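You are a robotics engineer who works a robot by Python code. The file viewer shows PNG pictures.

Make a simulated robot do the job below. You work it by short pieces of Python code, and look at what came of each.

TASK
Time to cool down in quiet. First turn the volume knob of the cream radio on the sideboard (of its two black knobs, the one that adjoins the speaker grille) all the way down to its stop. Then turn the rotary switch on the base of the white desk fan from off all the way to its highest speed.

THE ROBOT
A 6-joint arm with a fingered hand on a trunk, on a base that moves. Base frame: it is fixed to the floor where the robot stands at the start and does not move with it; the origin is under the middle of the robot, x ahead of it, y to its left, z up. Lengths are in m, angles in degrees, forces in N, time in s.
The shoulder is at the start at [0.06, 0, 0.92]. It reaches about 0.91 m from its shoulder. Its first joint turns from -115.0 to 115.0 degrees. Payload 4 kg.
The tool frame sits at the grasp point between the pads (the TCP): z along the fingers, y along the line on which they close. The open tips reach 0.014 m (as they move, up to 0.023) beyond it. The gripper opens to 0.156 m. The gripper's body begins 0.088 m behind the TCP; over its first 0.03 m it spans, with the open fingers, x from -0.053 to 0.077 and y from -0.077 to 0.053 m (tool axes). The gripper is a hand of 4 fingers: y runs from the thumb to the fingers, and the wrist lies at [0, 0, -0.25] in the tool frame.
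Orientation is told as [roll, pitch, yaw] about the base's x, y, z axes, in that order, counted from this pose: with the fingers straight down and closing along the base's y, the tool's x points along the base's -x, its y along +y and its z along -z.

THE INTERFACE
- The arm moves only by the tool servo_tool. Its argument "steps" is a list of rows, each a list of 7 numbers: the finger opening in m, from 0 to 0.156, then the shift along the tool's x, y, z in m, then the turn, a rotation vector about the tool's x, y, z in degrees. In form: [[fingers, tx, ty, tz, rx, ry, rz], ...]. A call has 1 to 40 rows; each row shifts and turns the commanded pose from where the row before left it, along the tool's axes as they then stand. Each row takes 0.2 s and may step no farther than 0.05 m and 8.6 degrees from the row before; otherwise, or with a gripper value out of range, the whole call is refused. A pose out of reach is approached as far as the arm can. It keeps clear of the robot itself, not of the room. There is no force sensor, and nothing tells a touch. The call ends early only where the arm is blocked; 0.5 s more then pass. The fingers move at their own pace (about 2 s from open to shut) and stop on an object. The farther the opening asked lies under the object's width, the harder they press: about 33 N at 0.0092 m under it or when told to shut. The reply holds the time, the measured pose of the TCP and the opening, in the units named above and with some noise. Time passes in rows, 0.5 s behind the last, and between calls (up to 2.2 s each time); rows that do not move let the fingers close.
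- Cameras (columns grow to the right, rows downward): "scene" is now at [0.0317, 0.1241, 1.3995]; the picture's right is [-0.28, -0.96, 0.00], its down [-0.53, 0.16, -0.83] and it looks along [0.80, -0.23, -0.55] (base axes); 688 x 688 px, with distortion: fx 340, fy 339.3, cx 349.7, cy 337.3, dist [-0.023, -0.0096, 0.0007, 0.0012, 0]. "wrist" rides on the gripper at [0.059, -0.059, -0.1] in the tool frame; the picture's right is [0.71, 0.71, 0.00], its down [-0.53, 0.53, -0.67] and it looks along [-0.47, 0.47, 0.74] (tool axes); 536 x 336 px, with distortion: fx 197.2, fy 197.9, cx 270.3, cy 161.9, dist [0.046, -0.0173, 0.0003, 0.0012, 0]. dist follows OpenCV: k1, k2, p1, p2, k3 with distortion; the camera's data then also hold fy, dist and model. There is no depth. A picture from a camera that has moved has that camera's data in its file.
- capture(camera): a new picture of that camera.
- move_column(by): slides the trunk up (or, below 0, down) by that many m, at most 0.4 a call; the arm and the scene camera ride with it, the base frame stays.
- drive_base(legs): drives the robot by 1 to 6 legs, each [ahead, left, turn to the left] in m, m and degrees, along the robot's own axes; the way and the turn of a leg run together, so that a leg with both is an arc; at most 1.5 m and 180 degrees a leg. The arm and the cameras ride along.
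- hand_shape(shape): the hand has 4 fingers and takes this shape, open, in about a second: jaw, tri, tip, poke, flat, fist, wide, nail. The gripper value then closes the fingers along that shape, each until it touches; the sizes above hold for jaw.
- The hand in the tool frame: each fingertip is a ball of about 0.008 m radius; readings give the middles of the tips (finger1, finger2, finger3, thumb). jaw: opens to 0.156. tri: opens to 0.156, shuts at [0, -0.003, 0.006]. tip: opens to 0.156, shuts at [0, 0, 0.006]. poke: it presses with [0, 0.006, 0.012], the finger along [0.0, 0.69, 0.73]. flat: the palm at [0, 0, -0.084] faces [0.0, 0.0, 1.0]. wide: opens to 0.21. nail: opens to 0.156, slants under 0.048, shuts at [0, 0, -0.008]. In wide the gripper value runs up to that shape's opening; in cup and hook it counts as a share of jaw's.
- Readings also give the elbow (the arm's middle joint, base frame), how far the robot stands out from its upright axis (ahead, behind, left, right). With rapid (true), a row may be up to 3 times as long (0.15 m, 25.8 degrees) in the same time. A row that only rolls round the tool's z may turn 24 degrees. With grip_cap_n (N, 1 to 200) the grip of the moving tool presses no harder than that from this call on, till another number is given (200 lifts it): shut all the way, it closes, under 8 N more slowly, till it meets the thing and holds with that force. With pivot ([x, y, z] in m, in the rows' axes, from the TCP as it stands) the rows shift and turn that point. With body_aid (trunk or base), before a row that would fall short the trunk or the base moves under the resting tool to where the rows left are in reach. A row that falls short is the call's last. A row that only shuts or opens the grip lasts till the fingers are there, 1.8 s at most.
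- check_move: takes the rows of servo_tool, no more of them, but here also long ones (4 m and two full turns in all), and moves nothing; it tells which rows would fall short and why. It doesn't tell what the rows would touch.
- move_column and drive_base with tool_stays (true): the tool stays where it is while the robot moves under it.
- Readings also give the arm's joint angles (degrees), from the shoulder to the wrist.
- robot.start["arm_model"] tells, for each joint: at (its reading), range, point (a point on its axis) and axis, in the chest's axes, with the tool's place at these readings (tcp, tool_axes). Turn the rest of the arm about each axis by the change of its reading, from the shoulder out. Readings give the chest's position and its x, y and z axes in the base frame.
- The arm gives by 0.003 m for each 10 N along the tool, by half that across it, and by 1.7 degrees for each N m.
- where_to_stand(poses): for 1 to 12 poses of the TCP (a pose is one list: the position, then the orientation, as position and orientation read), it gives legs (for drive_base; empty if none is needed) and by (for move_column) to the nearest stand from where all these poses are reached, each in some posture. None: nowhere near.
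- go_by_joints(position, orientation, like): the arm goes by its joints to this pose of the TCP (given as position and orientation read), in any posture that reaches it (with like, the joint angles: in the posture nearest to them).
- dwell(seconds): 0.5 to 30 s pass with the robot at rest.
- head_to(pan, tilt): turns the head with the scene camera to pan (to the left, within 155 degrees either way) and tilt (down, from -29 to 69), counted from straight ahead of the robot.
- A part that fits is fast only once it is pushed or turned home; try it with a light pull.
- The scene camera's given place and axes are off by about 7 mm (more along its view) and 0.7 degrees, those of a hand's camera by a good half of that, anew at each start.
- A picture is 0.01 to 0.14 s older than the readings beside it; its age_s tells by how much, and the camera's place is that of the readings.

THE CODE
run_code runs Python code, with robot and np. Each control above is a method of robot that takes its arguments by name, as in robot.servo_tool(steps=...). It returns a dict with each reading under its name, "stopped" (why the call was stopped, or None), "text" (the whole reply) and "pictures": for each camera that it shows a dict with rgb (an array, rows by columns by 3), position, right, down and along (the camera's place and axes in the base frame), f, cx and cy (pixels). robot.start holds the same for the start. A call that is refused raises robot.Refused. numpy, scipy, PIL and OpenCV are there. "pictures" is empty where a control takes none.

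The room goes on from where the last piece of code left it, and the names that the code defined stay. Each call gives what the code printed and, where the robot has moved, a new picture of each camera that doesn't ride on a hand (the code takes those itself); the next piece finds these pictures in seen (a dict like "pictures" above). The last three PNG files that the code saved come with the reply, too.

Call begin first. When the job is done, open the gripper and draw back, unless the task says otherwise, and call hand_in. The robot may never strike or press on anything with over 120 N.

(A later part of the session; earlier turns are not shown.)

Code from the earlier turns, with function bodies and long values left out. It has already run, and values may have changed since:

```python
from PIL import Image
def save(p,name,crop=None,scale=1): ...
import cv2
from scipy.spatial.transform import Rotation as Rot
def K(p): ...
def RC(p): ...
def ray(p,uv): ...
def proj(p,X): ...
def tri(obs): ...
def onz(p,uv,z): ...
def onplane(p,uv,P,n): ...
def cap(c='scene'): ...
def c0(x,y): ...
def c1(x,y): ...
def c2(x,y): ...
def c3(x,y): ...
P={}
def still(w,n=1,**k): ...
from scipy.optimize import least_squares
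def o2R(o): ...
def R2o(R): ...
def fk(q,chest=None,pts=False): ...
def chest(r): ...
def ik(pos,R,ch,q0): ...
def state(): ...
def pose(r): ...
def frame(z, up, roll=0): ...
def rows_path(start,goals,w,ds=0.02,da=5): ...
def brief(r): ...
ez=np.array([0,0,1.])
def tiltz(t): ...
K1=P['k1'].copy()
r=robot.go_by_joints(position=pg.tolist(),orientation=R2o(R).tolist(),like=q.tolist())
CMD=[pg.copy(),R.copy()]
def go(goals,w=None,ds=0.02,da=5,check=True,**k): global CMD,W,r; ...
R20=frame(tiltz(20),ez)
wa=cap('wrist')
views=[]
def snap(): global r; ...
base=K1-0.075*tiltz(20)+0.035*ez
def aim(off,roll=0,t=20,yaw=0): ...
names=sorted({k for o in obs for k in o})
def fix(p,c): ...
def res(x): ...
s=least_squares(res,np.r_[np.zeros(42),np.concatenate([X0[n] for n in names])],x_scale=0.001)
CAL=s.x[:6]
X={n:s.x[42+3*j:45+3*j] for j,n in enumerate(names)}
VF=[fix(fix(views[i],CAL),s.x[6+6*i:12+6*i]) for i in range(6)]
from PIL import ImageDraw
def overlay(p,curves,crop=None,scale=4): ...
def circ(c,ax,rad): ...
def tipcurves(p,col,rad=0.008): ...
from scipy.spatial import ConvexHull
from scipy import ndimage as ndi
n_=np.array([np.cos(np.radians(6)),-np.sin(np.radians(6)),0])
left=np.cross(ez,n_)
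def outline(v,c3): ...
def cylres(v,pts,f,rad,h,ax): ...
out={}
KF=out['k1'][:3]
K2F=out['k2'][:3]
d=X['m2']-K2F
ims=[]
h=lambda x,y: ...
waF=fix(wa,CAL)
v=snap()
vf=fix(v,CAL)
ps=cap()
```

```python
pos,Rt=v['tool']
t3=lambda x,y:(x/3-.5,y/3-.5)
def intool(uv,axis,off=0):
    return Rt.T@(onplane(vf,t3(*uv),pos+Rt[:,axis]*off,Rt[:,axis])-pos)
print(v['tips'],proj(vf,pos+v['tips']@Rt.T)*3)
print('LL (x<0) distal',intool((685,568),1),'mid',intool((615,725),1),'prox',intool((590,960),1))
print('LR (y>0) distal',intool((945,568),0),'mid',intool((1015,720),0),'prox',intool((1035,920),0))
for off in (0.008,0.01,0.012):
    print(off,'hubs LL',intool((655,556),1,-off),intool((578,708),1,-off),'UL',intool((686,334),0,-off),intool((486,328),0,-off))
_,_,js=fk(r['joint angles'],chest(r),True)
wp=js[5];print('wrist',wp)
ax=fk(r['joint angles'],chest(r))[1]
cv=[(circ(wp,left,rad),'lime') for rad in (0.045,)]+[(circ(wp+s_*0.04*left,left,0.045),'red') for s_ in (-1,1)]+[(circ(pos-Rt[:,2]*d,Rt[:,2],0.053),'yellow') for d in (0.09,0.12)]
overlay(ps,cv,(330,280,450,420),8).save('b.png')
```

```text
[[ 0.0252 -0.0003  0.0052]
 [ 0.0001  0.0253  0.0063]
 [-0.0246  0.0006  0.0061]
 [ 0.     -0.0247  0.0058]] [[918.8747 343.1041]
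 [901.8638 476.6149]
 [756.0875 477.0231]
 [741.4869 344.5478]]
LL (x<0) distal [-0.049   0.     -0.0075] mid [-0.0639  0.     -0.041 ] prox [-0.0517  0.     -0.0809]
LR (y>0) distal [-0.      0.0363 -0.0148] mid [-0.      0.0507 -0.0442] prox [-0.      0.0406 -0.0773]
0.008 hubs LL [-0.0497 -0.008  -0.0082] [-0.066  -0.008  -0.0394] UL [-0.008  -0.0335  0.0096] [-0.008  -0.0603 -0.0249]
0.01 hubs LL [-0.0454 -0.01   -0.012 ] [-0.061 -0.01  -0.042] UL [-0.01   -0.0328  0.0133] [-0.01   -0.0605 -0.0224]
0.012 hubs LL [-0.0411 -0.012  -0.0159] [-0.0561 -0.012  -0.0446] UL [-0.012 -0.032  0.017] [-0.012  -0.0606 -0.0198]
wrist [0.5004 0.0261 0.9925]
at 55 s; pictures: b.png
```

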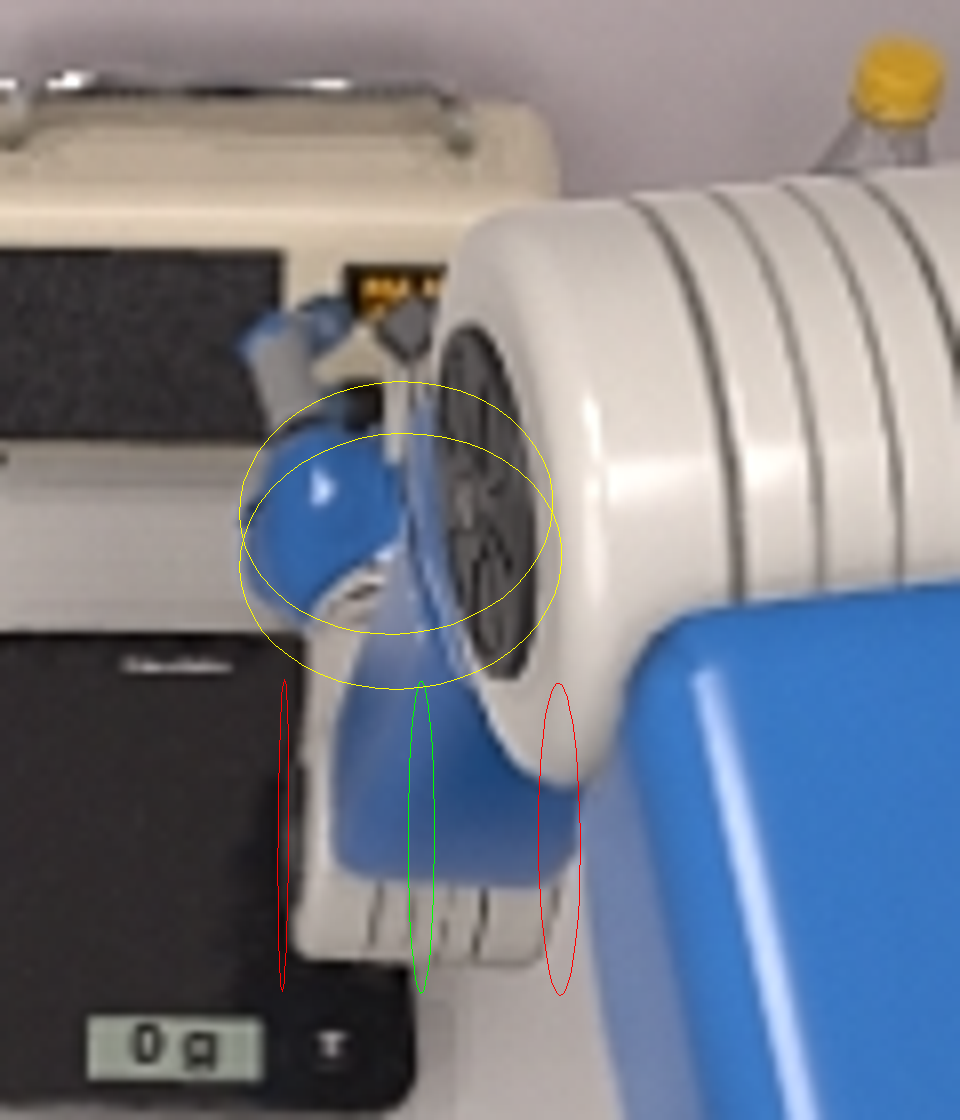

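```python
go((CMD[0]-0.03*n_+0.04*ez,CMD[1]))
ps_=np.array([state()['position'] for i in range(6)]);print(ps_.mean(0)-CMD[0],ps_.std(0))
ims=[]
for sh in ['flat','fist','poke','nail']:
    r=robot.hand_shape(shape=sh);print(sh,r['width'],r['fingertips']);row=[cap('wrist')['rgb']]
    for w in (0.08,0.03):
        r=still(w,3);print('  ',w,r['width'],r['fingertips']);row.append(cap('wrist')['rgb'])
    ims.append(np.hstack(row))
Image.fromarray(np.vstack(ims)).save('a.png')
r=robot.hand_shape(shape='jaw');r=still(0.034,3)
```

```text
t 56.1 pos [0.7162 0.0012 0.9905] err mm [ 0.8 -1.6  1.5] rot [-0.2  0.  -0.2] w 0.0332 [-3.9, 47.9, 0.0, 111.6, 11.4, -59.8, 130.8]
[ 0.0004 -0.0016  0.0016] [0.0002 0.     0.0002]
flat 0.1501 [[0.0215, 0.0044, 0.0139], [-0.0014, 0.0275, 0.0144], [-0.0213, 0.0041, 0.0154], [-0.0009, 0.0211, -0.0031]]
   0.08 0.0 [[0.0215, 0.0043, 0.0155], [-0.0008, 0.0298, 0.0175], [-0.0213, 0.0041, 0.0154], [-0.0003, 0.0216, -0.0041]]
   0.03 0.0 [[0.0205, 0.0036, 0.0144], [-0.0008, 0.0298, 0.0175], [-0.0213, 0.0041, 0.0154], [-0.0003, 0.0216, -0.0041]]
fist 0.0 [[-0.0165, 0.0069, -0.0308], [-0.0058, -0.0031, -0.0132], [0.0184, -0.0065, -0.0322], [-0.0004, 0.0215, -0.0483]]
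   0.08 0.0 [[-0.0135, 0.0058, -0.067], [-0.0046, -0.018, -0.0309], [0.0162, -0.0009, -0.0575], [0.0006, 0.0121, -0.0743]]
   0.03 0.0 [[-0.0135, 0.0058, -0.067], [-0.0044, -0.0196, -0.0317], [0.0162, -0.0009, -0.0575], [0.0006, 0.0121, -0.0743]]
poke 0.0 [[0.0209, 0.0001, -0.0288], [-0.0008, 0.0263, -0.016], [-0.0212, 0.0003, -0.0302], [-0.0005, 0.0341, -0.0287]]
   0.08 0.0 [[0.0231, 0.0004, -0.0329], [-0.0003, 0.0267, -0.0162], [-0.0237, -0.0007, -0.0319], [-0.0005, 0.0341, -0.0287]]
   0.03 0.0 [[0.0231, 0.0004, -0.0329], [-0.0003, 0.0267, -0.0162], [-0.0237, -0.0007, -0.0319], [-0.0005, 0.0341, -0.0287]]
nail 0.153 [[0.111, 0.0007, -0.0072], [0.0003, 0.0826, 0.0065], [-0.1092, 0.0005, -0.0069], [0.0, -0.0831, 0.0065]]
   0.08 0.0798 [[0.1149, -0.0007, -0.0121], [0.0001, 0.0478, 0.0056], [-0.1128, -0.0001, -0.0108], [0.0005, -0.0488, 0.0074]]
   0.03 0.0284 [[0.1114, -0.0003, -0.0097], [-0.0003, 0.0228, -0.0065], [-0.1104, -0.0004, -0.0072], [-0.0005, -0.0231, -0.0067]]
at 107 s; pictures: scene, a.png
```

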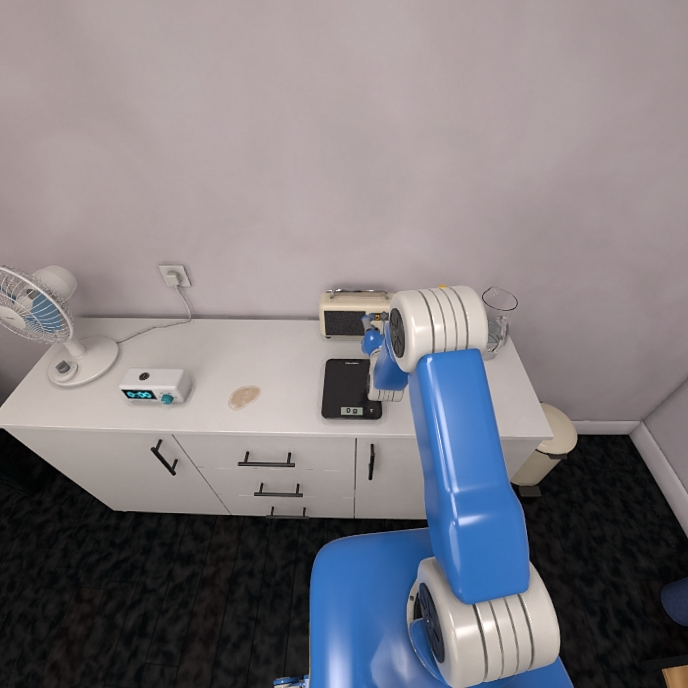

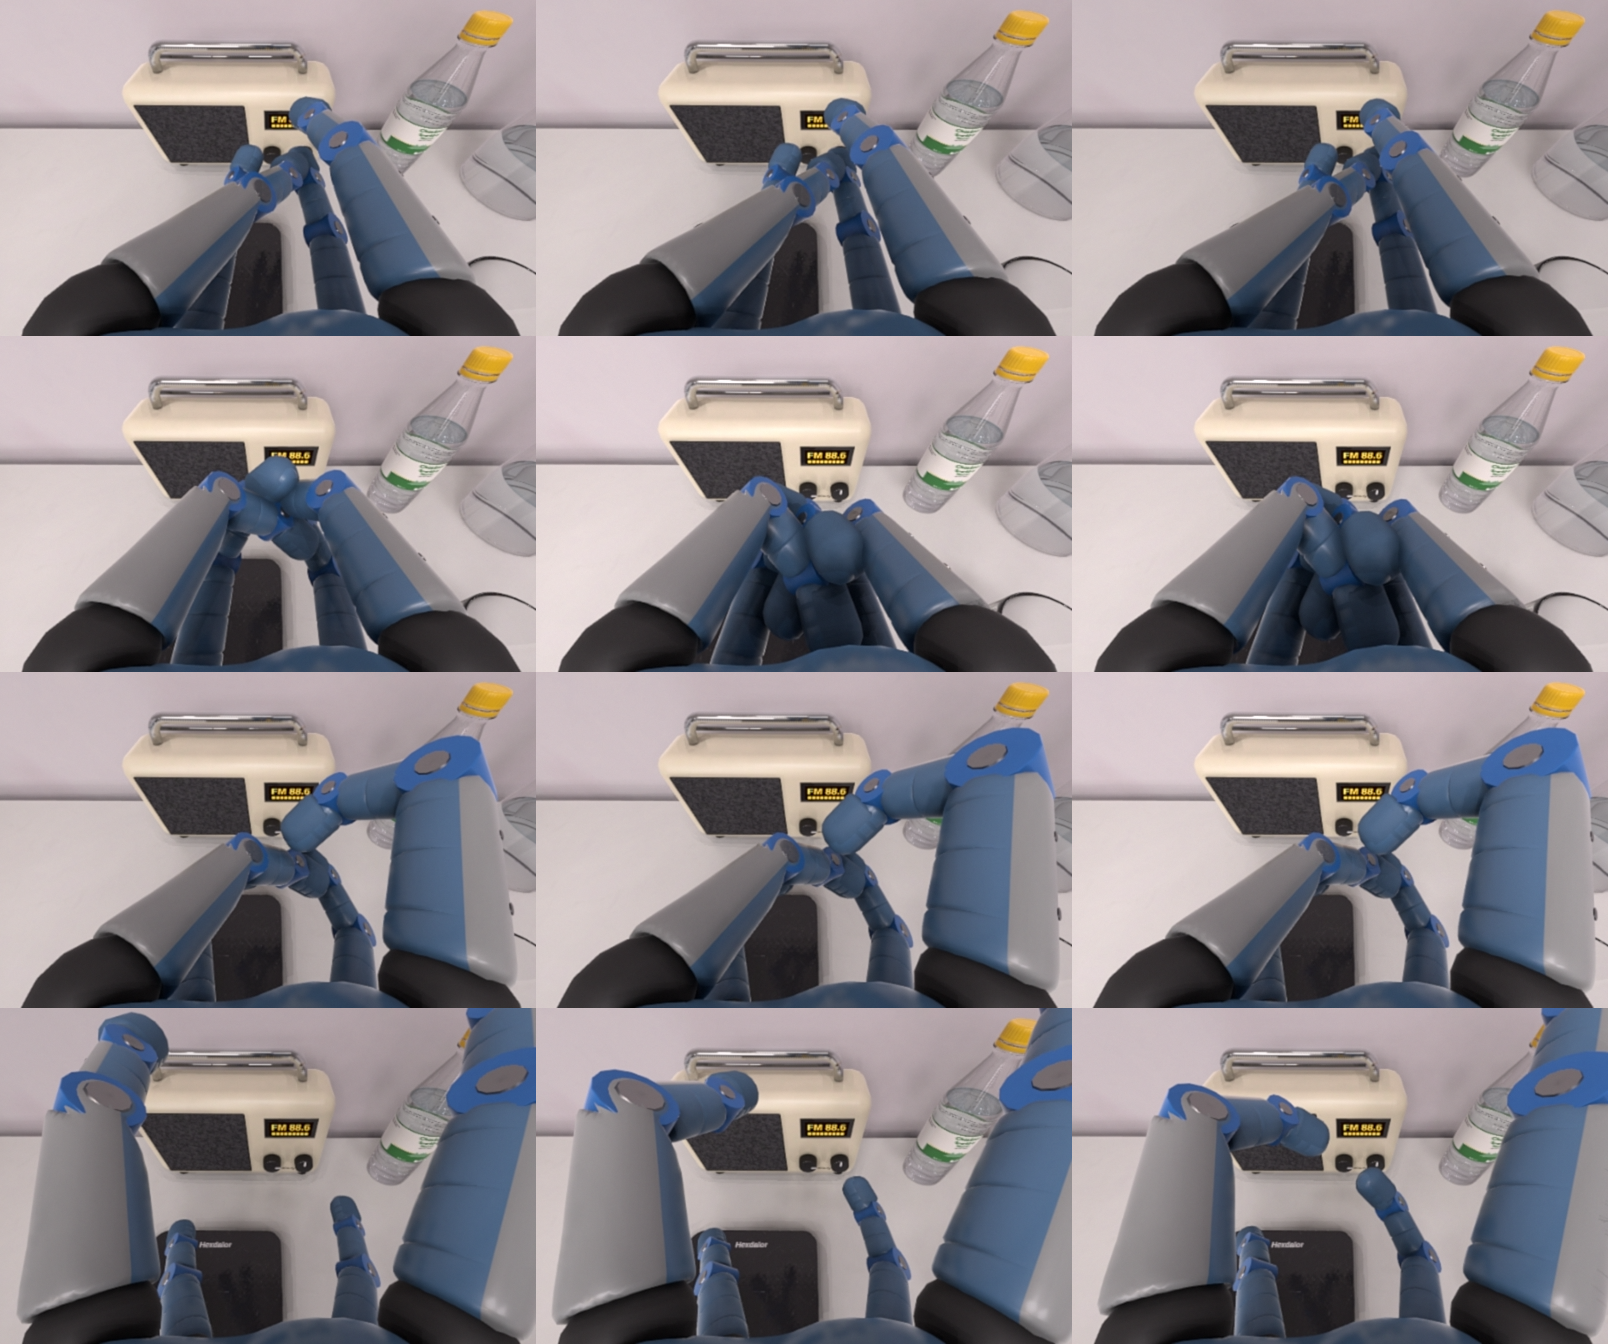

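```python
print(r['shape'],r['width'],r['fingertips'])
v2=snap()
for q in views+[v,v2]:
    pos,Rt=q['tool'];print((Rt.T@(q['position']-pos))*1000,(Rt.T@RC(q))[:,2],(Rt.T@RC(q))[:,0])
print(v['tool'][0],vf['position'],fix(v,CAL)['position'],CAL)
ims=[np.array(overlay(fix(q,CAL),tipcurves(fix(q,CAL),'lime'),(170,70,370,210),4)) for q in (v,v2,views[0],views[2])]
Image.fromarray(np.vstack([np.hstack(ims[:2]),np.hstack(ims[2:])])).save('a.png')
```

```text
jaw 0.0336 [[0.0246, -0.0005, 0.0064], [-0.0002, 0.0245, 0.0062], [-0.0235, -0.0001, 0.0054], [0.0, -0.0248, 0.0057]]
[  59.3921  -58.2495 -100.7149] [-0.4732  0.473   0.7431] [ 0.707   0.7071 -0.0001]
[  59.1713  -58.1344 -101.5542] [-0.4737  0.4704  0.7445] [0.7069 0.7073 0.0029]
[  56.2666  -58.9789 -100.1086] [-0.471   0.4748  0.7435] [ 0.7073  0.707  -0.0036]
[  57.831   -58.3101 -100.3586] [-0.4733  0.4713  0.7442] [0.7066 0.7075 0.0012]
[  58.6209  -58.5229 -100.6288] [-0.4731  0.4714  0.7443] [0.7062 0.7079 0.0005]
[ 58.0316 -58.8088 -99.7101] [-0.4724  0.4688  0.7464] [0.705  0.7092 0.0007]
[  57.2688  -60.5547 -101.3442] [-0.4744  0.4719  0.7431] [0.7062 0.708  0.0012]
[  55.4813  -58.1726 -100.2299] [-0.4721  0.4736  0.7435] [ 0.708   0.7062 -0.0002]
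[ 0.7455 -0.0013  0.9489] [0.6608 0.0107 1.0413] [0.6608 0.0107 1.0413] [-0.0003  0.0047  0.0056 -0.0042 -0.0067 -0.0012]
at 107 s; pictures: scene, a.png
```

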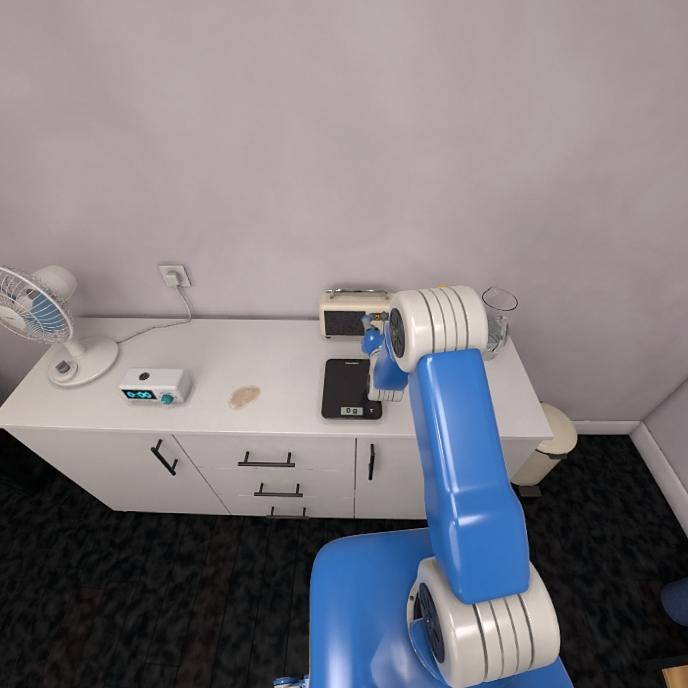

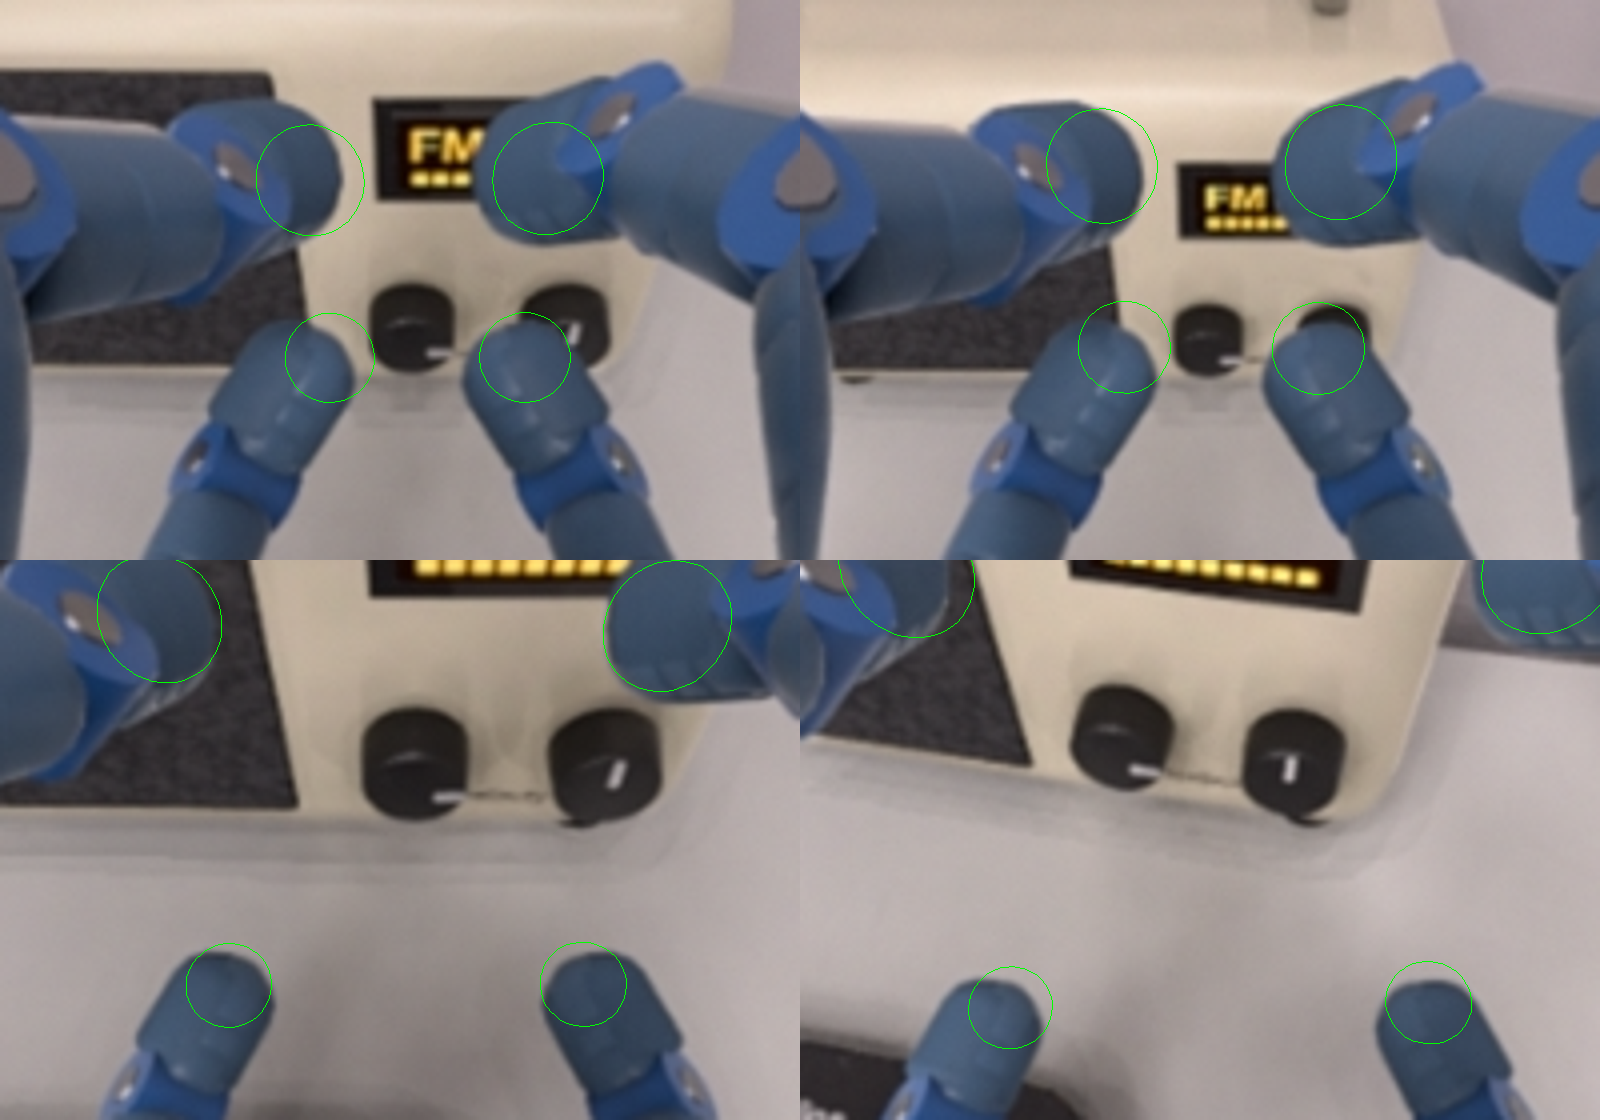

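```python
n_old=np.array([np.cos(np.radians(5.5)),-np.sin(np.radians(5.5)),0]);keep=(n_,left);n_=n_old;left=np.cross(ez,n_)
gs=[(K1-0.06*tiltz(20)+0.03*ez,R20),aim(0.06*left,0,20,-20),aim(-0.04*left,0,20,10),aim(0.05*ez+0.02*n_,0,35),aim(0*ez,-60),aim(-0.015*ez-0.01*n_,-100,18)]
n_,left=keep
gs+=[(base+0.03*ez,frame(tiltz(10),ez,0)),tuple(CMD)]
T=[];RR=[]
for q,(pos,Rt) in zip(views+[v,v2],gs):
    T.append(Rt.T@(q['position']-pos));RR.append(Rt.T@RC(q));print(T[-1]*1000,RR[-1][:,2],RR[-1][:,0])
print(s.x[6:42].reshape(6,6)*1000)
```

```text
[ 57.9858 -57.5389 -99.3935] [-0.4739  0.4721  0.7433] [0.7066 0.7075 0.0009]
[  59.1372  -58.4385 -100.2907] [-0.4751  0.4694  0.7442] [0.705  0.7092 0.0028]
[ 56.8336 -59.7237 -99.3455] [-0.4697  0.4727  0.7457] [ 0.7076  0.7067 -0.0023]
[ 59.1056 -57.8753 -99.8429] [-0.4752  0.4713  0.7429] [0.7069 0.7072 0.0034]
[  58.2289  -58.5476 -100.6162] [-0.4776  0.4698  0.7424] [0.7039 0.7102 0.0034]
[ 58.8453 -59.8548 -99.2058] [-0.4771  0.4702  0.7425] [0.7041 0.7101 0.0029]
[  57.6465  -60.2522 -100.9264] [-0.4721  0.4748  0.7426] [ 0.7081  0.7061 -0.0013]
[  57.654   -58.4601 -100.0211] [-0.4699  0.4752  0.7438] [ 0.7098  0.7043 -0.0016]
[[-0.3014 -0.1661  0.5572  0.228  -0.713  -0.0816]
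 [ 0.038  -0.0665  0.1405  0.0011 -0.1983  0.2911]
 [ 0.3025  0.056  -0.4282  0.207   0.2894  0.2913]
 [ 0.0483  0.2372  0.0243 -0.4465  0.3328  0.1554]
 [-0.1532 -0.3848 -0.213   0.5139 -0.1012 -1.059 ]
 [ 0.062   0.3974  0.0074 -0.6733  0.1216  0.3565]]
at 107 s; pictures: none, as the robot has not moved
```

```python
Tc=np.array([0.0584,-0.0584,-0.1]);Rc=Rot.from_matrix(np.array(RR)).mean().as_matrix()
def toolof(p):
    Rt=RC(p)@Rc.T;U,_,Vt=np.linalg.svd(Rt);Rt=U@Vt;return p['position']-Rt@Tc,Rt
ct=dict(v);ct['position']=Tc;ct['right'],ct['down'],ct['along']=Rc.T
def four(r_,o,z): return np.array([[r_,-o,z],[o,r_,z],[-r_,-o,z],[o,-r_,z]])
mid=np.array([t3(1128,339),t3(1053,712),t3(578,708),t3(486,328)]);dis=np.array([t3(968,296),t3(976,553),t3(655,556),t3(686,334)])
def f(x):
    c=fix(ct,CAL+x[6:12]);return np.r_[(proj(c,four(*x[:3]))-mid).ravel(),(proj(c,four(*x[3:6]))-dis).ravel(),x[6:9]/np.array([.001,.002,.003]),x[9:12]/0.004]
s3=least_squares(f,[0.055,0.01,-0.04,0.035,0.01,-0.015,0,0,0,0,0,0],x_scale=0.001);print(s3.x,s3.fun.round(1))
# table: wall line and right foot
ims=[np.array(overlay(q,[],(c[0]-40,c[1]-40,c[0]+40,c[1]+40),6)) for q in (VF[2],VF[4],VF[5]) for c in [proj(q,[0.835,-0.06,0.806])[0].astype(int)]]
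ims2=[np.array(overlay(q,[(circ(np.array([0.84,-0.06,z]),ez,0.011),col) for z,col in ((0.80,'red'),(0.806,'lime'))],(c[0]-40,c[1]-40,c[0]+40,c[1]+40),6)) for q in (VF[2],VF[4],VF[5]) for c in [proj(q,[0.835,-0.06,0.806])[0].astype(int)]]
Image.fromarray(np.vstack([np.hstack(ims),np.hstack(ims2)])).save('a.png')
```

```text
[ 0.0555  0.0088 -0.0427  0.0391  0.0091 -0.0146  0.001   0.      0.
 -0.0006 -0.0029 -0.0005] [ 2.6 -1.9  0.4 -0.2  0.1  0.   2.6  2.1 -4.3  5.8 -0.3  1.2  0.7 -0.1
 -3.7 -6.7  1.   0.   0.  -0.1 -0.7 -0.1]
at 107 s; pictures: a.png
```

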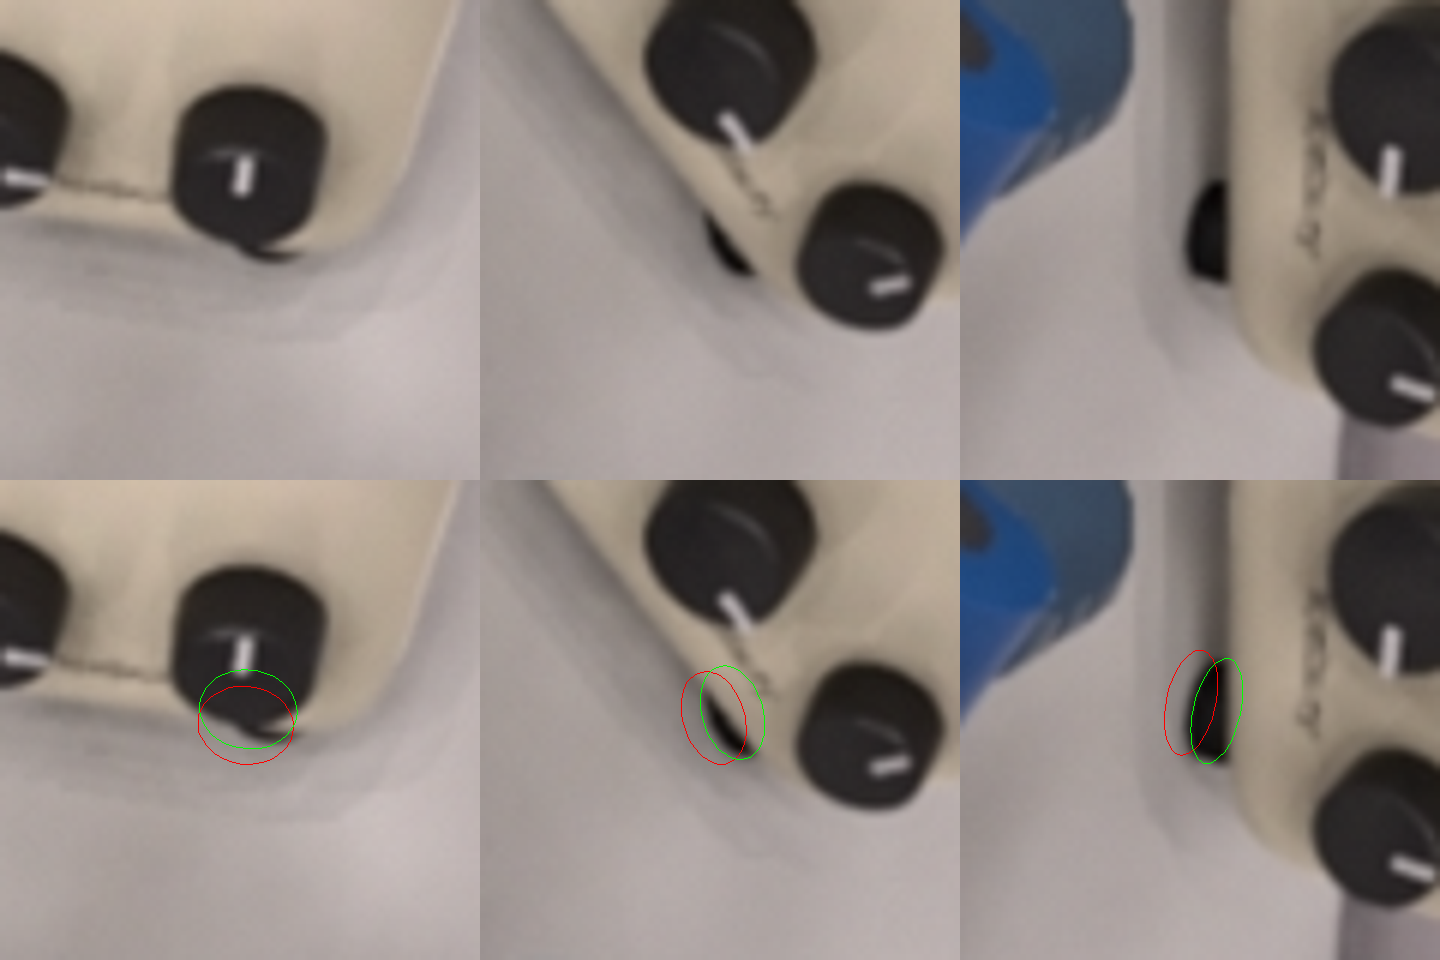

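```python
FRONT=KF-0.002*n_;FRONT2=K2F-0.002*n_;ZT=0.804
def grip_pose(roll,t=12,depth=0.0033,up=0.0):
    R=frame(tiltz(t),ez,0);p=FRONT+depth*n_+up*ez-0.006*R[:,2]
    Q=Rot.from_rotvec(n_*np.radians(roll)).as_matrix()
    return (FRONT+Q@(p-FRONT),Q@R)
def clear(g,w):
    p,R=g;rt=w/2+0.008;dr=rt-0.025
    chain=np.array([[rt,0.006],[0.039+0.85*dr,-0.0146],[0.056+0.5*dr,-0.042],[0.04,-0.088]]);rad=[0.008,0.009,0.0105,0.012]
    res={'table':9,'scale':9,'k2':9,'face':9}
    for d in ([1,0],[0,1],[-1,0],[0,-1]):
        for i in range(3):
            for u in np.linspace(0,1,15):
                c=chain[i]*(1-u)+chain[i+1]*u;rr=rad[i]*(1-u)+rad[i+1]*u
                Pw=p+R@np.array([d[0]*c[0],d[1]*c[0],c[1]])
                res['table']=min(res['table'],Pw[2]-rr-ZT)
                res['scale']=min(res['scale'],np.linalg.norm([max(0,Pw[0]-0.738),max(0,-0.01-Pw[1]),max(0,Pw[2]-0.819)])-rr)
                a=(Pw-FRONT2)@n_;ra=np.linalg.norm(Pw-FRONT2-a*n_)
                res['k2']=min(res['k2'],np.hypot(max(0,-a),max(0,ra-0.0137))-rr)
                res['face']=min(res['face'],0.016-(Pw-FRONT)@n_-rr)
    res['palm']=min(circ(p-R[:,2]*z,R[:,2],0.053)[:,2].min() for z in (0.088,0.12))-0.819
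    return {k:round(float(x)*1000,1) for k,x in res.items()}
for t in (10,12,14):
    for roll in (20,15,0,-15,-20):
        print(t,roll,clear(grip_pose(roll,t),0.034))
```

```text
10 20 {'table': -1.2, 'scale': 4.2, 'k2': 1.4, 'face': 1.6, 'palm': -0.2}
10 15 {'table': 1.3, 'scale': 7.4, 'k2': 4.1, 'face': 1.6, 'palm': 0.2}
10 0 {'table': 10.5, 'scale': 5.5, 'k2': 11.5, 'face': 1.6, 'palm': 0.9}
10 -15 {'table': 1.3, 'scale': -2.0, 'k2': 5.1, 'face': 1.6, 'palm': 0.3}
10 -20 {'table': -1.2, 'scale': -4.2, 'k2': 3.3, 'face': 1.6, 'palm': -0.2}
12 20 {'table': 0.6, 'scale': 6.0, 'k2': 1.2, 'face': 1.0, 'palm': 3.1}
12 15 {'table': 3.2, 'scale': 9.2, 'k2': 4.0, 'face': 1.0, 'palm': 3.7}
12 0 {'table': 12.4, 'scale': 7.7, 'k2': 11.5, 'face': 1.0, 'palm': 4.4}
12 -15 {'table': 3.2, 'scale': -0.1, 'k2': 5.3, 'face': 1.0, 'palm': 3.7}
12 -20 {'table': 0.6, 'scale': -2.3, 'k2': 3.6, 'face': 1.0, 'palm': 3.2}
14 20 {'table': 2.5, 'scale': 7.7, 'k2': 1.1, 'face': 0.4, 'palm': 6.5}
14 15 {'table': 5.1, 'scale': 10.9, 'k2': 4.0, 'face': 0.4, 'palm': 7.1}
14 0 {'table': 14.4, 'scale': 9.8, 'k2': 11.5, 'face': 0.4, 'palm': 8.1}
14 -15 {'table': 5.1, 'scale': 2.0, 'k2': 5.5, 'face': 0.4, 'palm': 7.2}
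14 -20 {'table': 2.5, 'scale': -0.2, 'k2': 3.8, 'face': 0.4, 'palm': 6.6}
at 107 s; pictures: none, as the robot has not moved
```

```python
TILT=14
def gp(roll,back=0,depth=0.003):
    p,R=grip_pose(roll,TILT,depth);return (p-back*R[:,2],R)
def knobcurves():
    return [(circ(f_+n_*h_,n_,0.0137),'lime') for f_ in (FRONT,FRONT2) for h_ in (0.0005,0.016)]
def look(name='a.png',crop=(180,40,380,210),scale=6,curves=True):
    p=snap();pf=fix(p,CAL);tp,tR=toolof(p)
    print('true-cmd (n,left,up) mm',(np.array([n_,left,ez])@(tp-CMD[0])*1000).round(1),'w',r['width'],p['tips'].tolist())
    overlay(pf,knobcurves() if curves else [],crop,scale).save(name);return p
p_,R_=gp(0,0.06)
go((p_+0.02*ez,R_),w=0.036,ds=0.015)
go([gp(0,0.045),gp(0,0.022)],ds=0.006)
q=look()
```

```text
t 109.0 pos [ 0.7527 -0.0003  0.8902] err mm [ 0.7  0.9 -1.5] rot [0.1 0.1 0. ] w 0.0358 [-3.1, 64.8, 0.0, 95.0, 10.8, -56.1, 131.2]
t 111.2 pos [ 0.7881 -0.0046  0.8628] err mm [-0.5  0.5  0.3] rot [-0.1  0.1  0.1] w 0.0358 [-2.4, 72.6, 0.0, 82.5, 10.6, -51.5, 130.5]
true-cmd (n,left,up) mm [-0.8  0.   0.7] w 0.0358 [[0.0261, -0.0004, 0.0063], [0.0, 0.0261, 0.0059], [-0.0263, -0.0005, 0.0067], [0.0005, -0.0264, 0.0061]]
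at 112 s; pictures: scene, a.png
```

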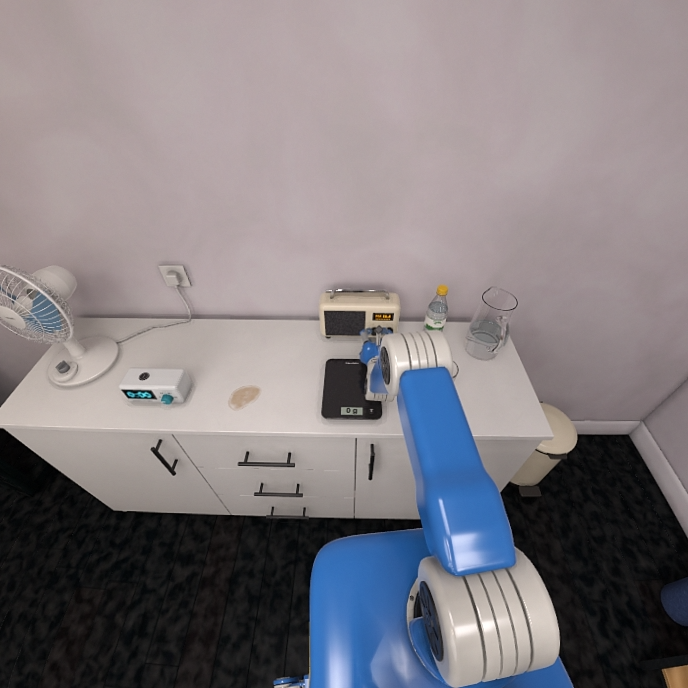

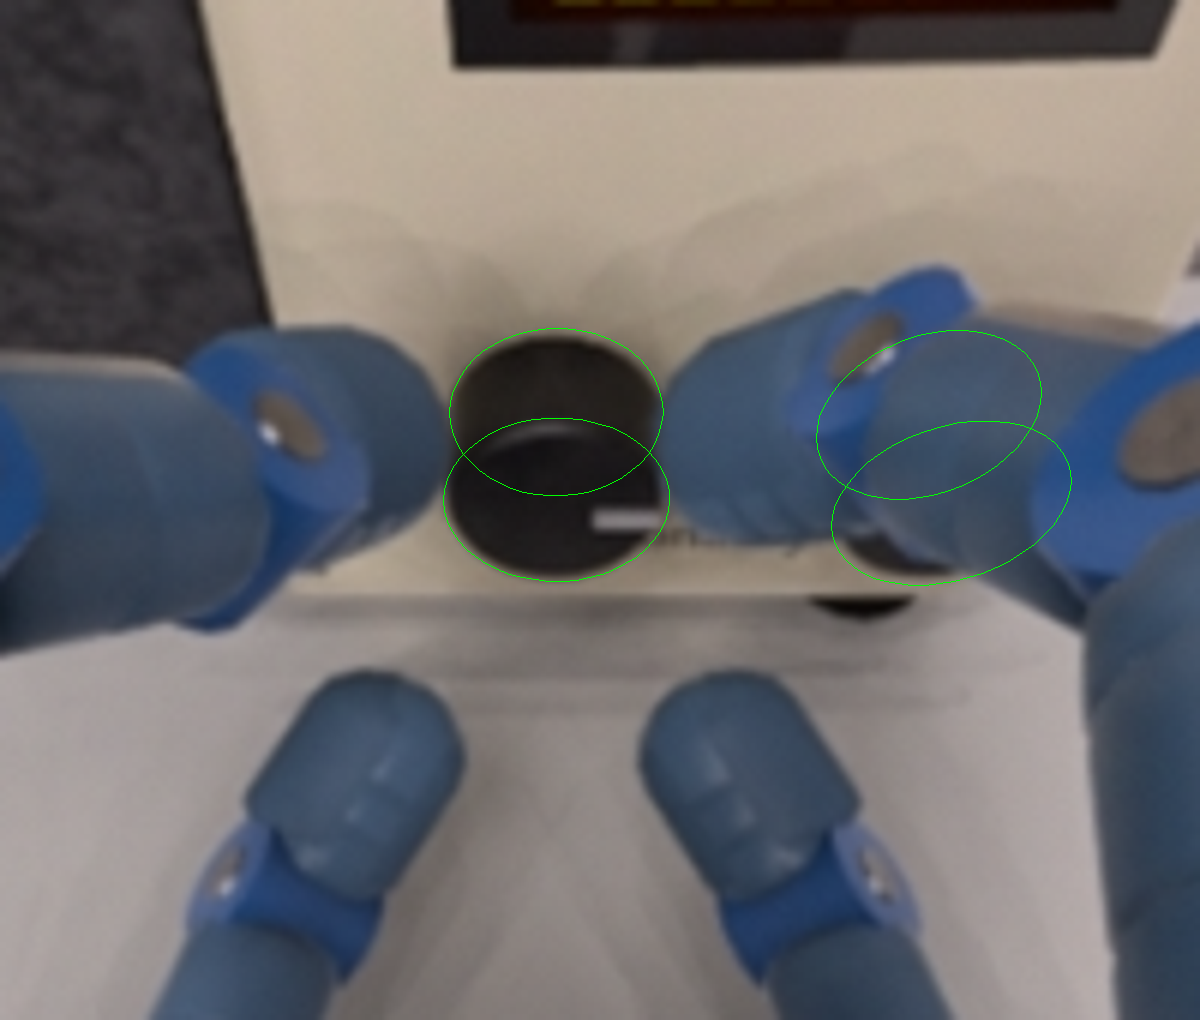

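```python
go([gp(0,0.008),gp(0,0.0)],ds=0.003,w=0.034)
q=look('a.png',scale=5)
r=still(0.018,4,grip_cap_n=5);W=0.018
q=look('b.png',scale=5)
```

```text
t 113.6 pos [ 0.8094 -0.009   0.8572] err mm [-0.5 -1.7  0.1] rot [-0.1  0.1  0.1] w 0.0341 [-2.0, 75.9, 0.0, 75.6, 10.7, -47.9, 129.8]
true-cmd (n,left,up) mm [ 1.3 -0.8  0.6] w 0.0341 [[0.0249, 0.0002, 0.0054], [0.0003, 0.0244, 0.006], [-0.025, -0.0006, 0.0059], [0.0003, -0.0248, 0.0071]]
true-cmd (n,left,up) mm [ 1.6 -0.6  0.7] w 0.0239 [[0.0191, -0.0002, 0.006], [-0.0003, 0.0197, 0.0051], [-0.0199, 0.0005, 0.0058], [0.0001, -0.0198, 0.006]]
at 116 s; pictures: scene, a.png, b.png
```

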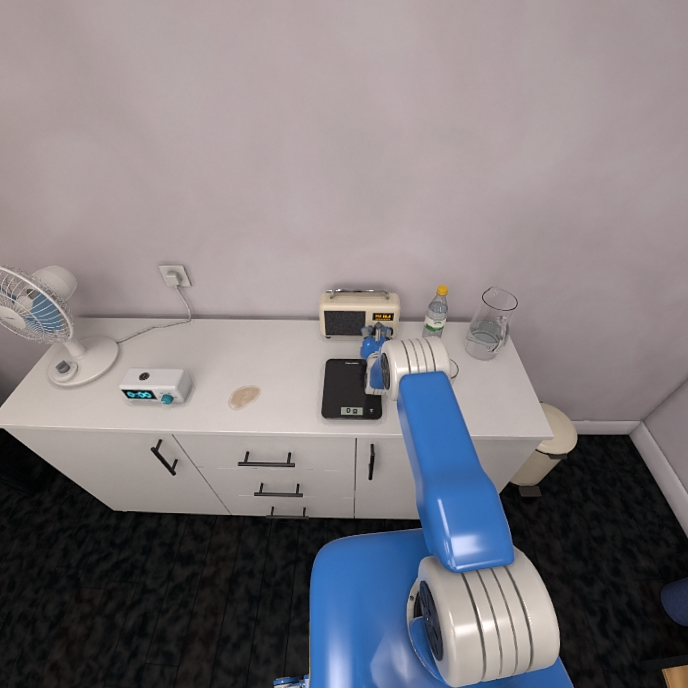

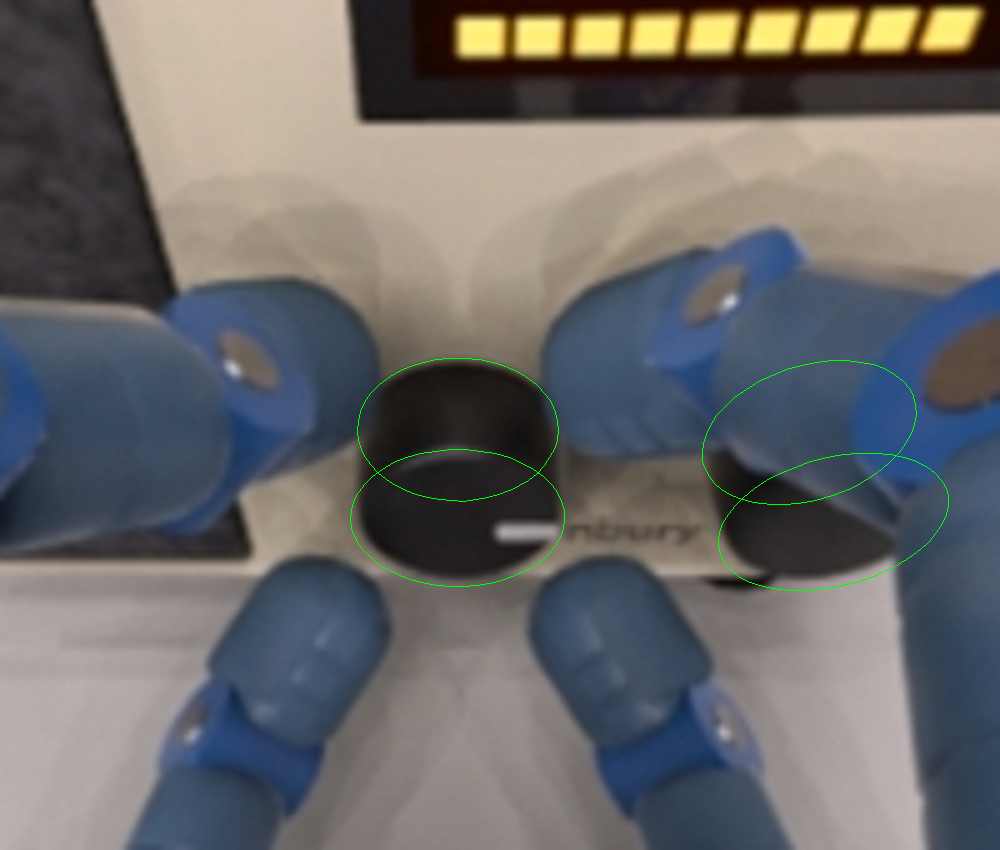

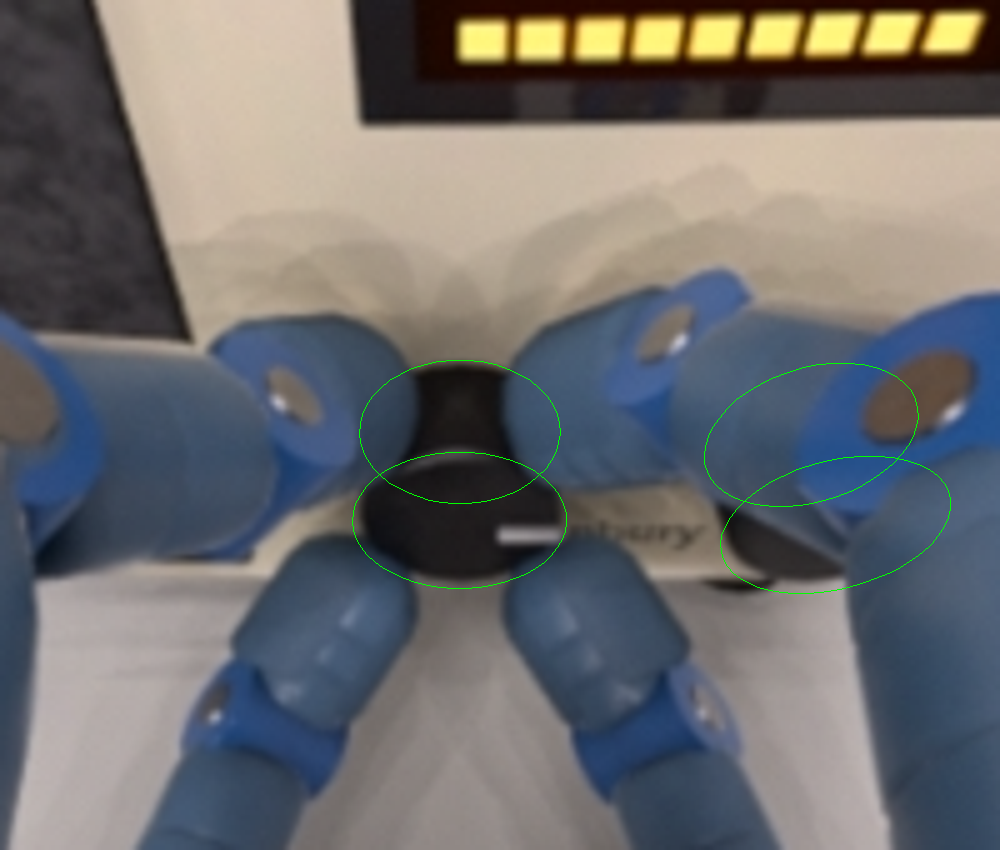

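```python
ROLL=0
def roll_to(a,w=None,step=3):
    global ROLL
    n=max(1,int(np.ceil(abs(a-ROLL)/step)))
    rr=go([gp(x) for x in np.linspace(ROLL,a,n+1)[1:]],w=w,check=False);ROLL=a
    assert not rr['stopped'];return rr
def rect(p,c=None,half=0.03,N=300):
    c=FRONT if c is None else c
    t=np.linspace(-half,half,N);A,B=np.meshgrid(t,t)
    Pw=c+np.outer(A.ravel(),-left)+np.outer(B.ravel(),-ez)
    uv=proj(fix(p,CAL),Pw).reshape(N,N,2).astype(np.float32)
    return cv2.remap(p['rgb'],uv[...,0],uv[...,1],cv2.INTER_CUBIC),A,B
def pointer(p,c=None):
    im,A,B=rect(p,c);g=im.min(2).astype(float);rr=np.hypot(A,B)
    m=(rr<0.0095)&(g>110)
    if m.sum()<10: return None
    a=A[m].mean();b=B[m].mean()
    return round(float(np.degrees(np.arctan2(a,-b))),1)
print('start',pointer(q))
log=[]
def rec(tag):
    p=snap();log.append(p);print(tag,'pointer',pointer(p),'w',r['width'],'t',r['time_s']);return p
roll_to(-12);rec('turned')
r=still(0.032,2);W=0.032
roll_to(16);rec('open at +16')
r=still(0.018,3);W=0.018;rec('closed')
roll_to(-12);rec('turned')
def sheet(ps,name='a.png',cols=2):
    ims=[np.hstack([cv2.resize(p['rgb'][0:230,150:420],(352,300),interpolation=cv2.INTER_CUBIC),rect(p)[0]]) for p in ps]
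    while len(ims)%cols: ims.append(ims[0]*0)
    Image.fromarray(np.vstack([np.hstack(ims[i:i+cols]) for i in range(0,len(ims),cols)])).save(name)
sheet(log)
```

```text
start 99.8
turned pointer 97.8 w 0.0239 t 117.8
open at +16 pointer 105.0 w 0.0323 t 122.1
closed pointer 93.4 w 0.0249 t 123.7
turned pointer 60.3 w 0.0249 t 126.7
at 127 s; pictures: scene, a.png
```

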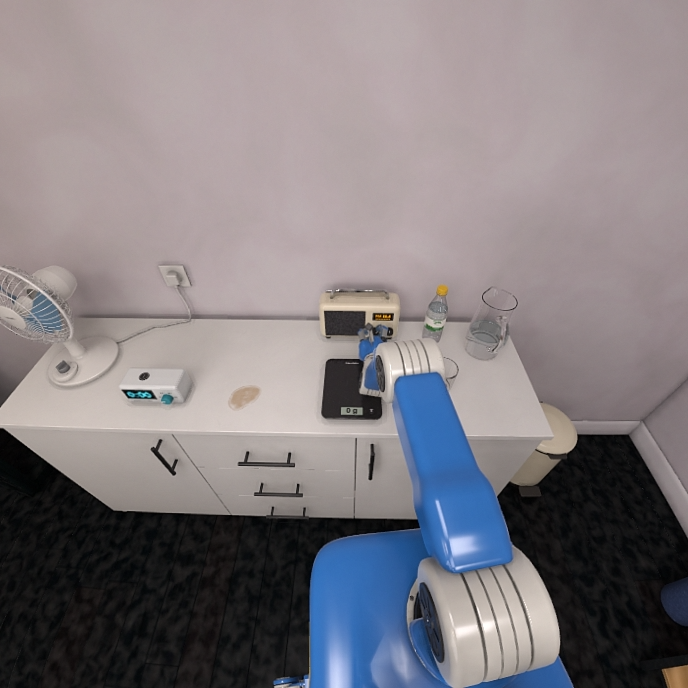

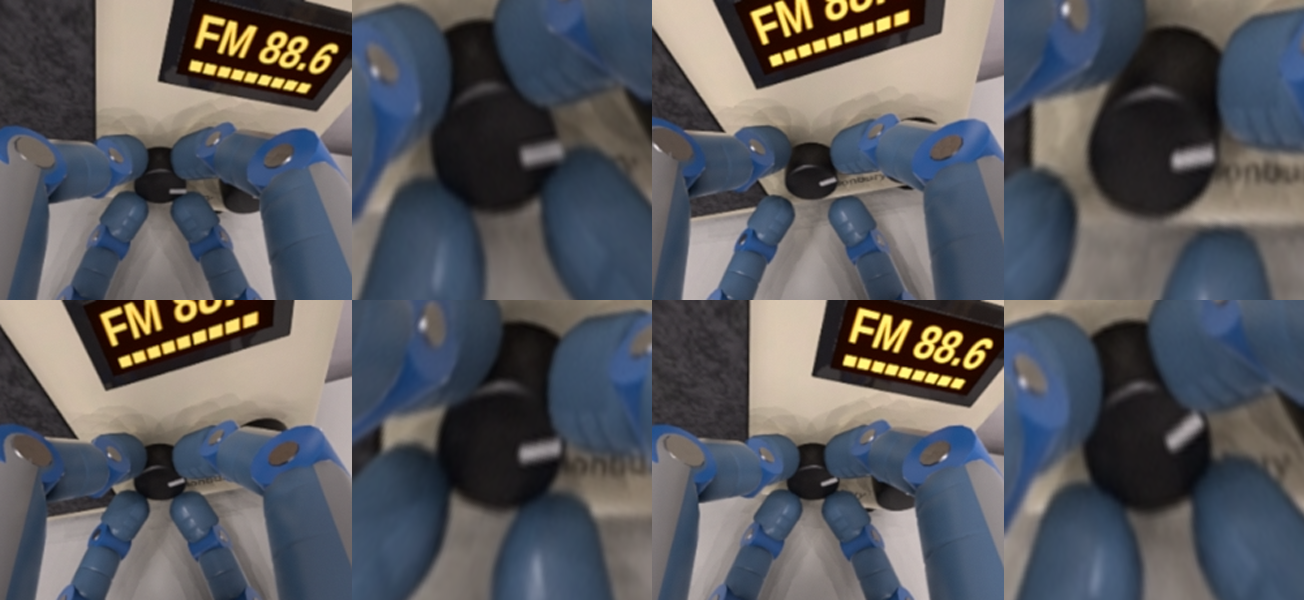

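```python
def pointer(p,c=None):
    im,A,B=rect(p,c);g=im.min(2).astype(float);rr=np.hypot(A,B)
    m=(g>115)&(np.abs(im[...,0].astype(int)-im[...,2])<22);lab,n=ndi.label(m);best=None
    for i in range(1,n+1):
        k=lab==i
        if k.sum()<150 or k.sum()>2000 or rr[k].mean()>0.013: continue
        if best is None or k.sum()>best.sum(): best=k
    if best is None: return None
    pts=np.c_[A[best],-B[best]];mu=pts.mean(0);d=np.linalg.svd(pts-mu,full_matrices=False)[2][0]
    if d@mu<0:d=-d
    return round(float(np.degrees(np.arctan2(*d))),1),round(float(np.degrees(np.arctan2(*mu))),1)
print(pointer(q),[pointer(p) for p in log])
def stroke(a0=16,a1=-12):
    global W,r
    r=still(0.033,2);W=0.033
    roll_to(a0,step=4)
    r=still(0.018,3);W=0.018
    roll_to(a1);return rec('stroke')
log=[]
for i in range(3): stroke()
sheet(log)
```

```text
(90.5, 98.7) [(78.1, 95.2), (78.9, 101.5), (78.3, 91.7), (48.3, 59.0)]
stroke pointer (19.3, 33.6) w 0.0246 t 134.1
stroke pointer (0.2, 6.5) w 0.0224 t 141.6
stroke pointer (0.5, -3.3) w 0.025 t 149.0
at 149 s; pictures: scene, a.png
```

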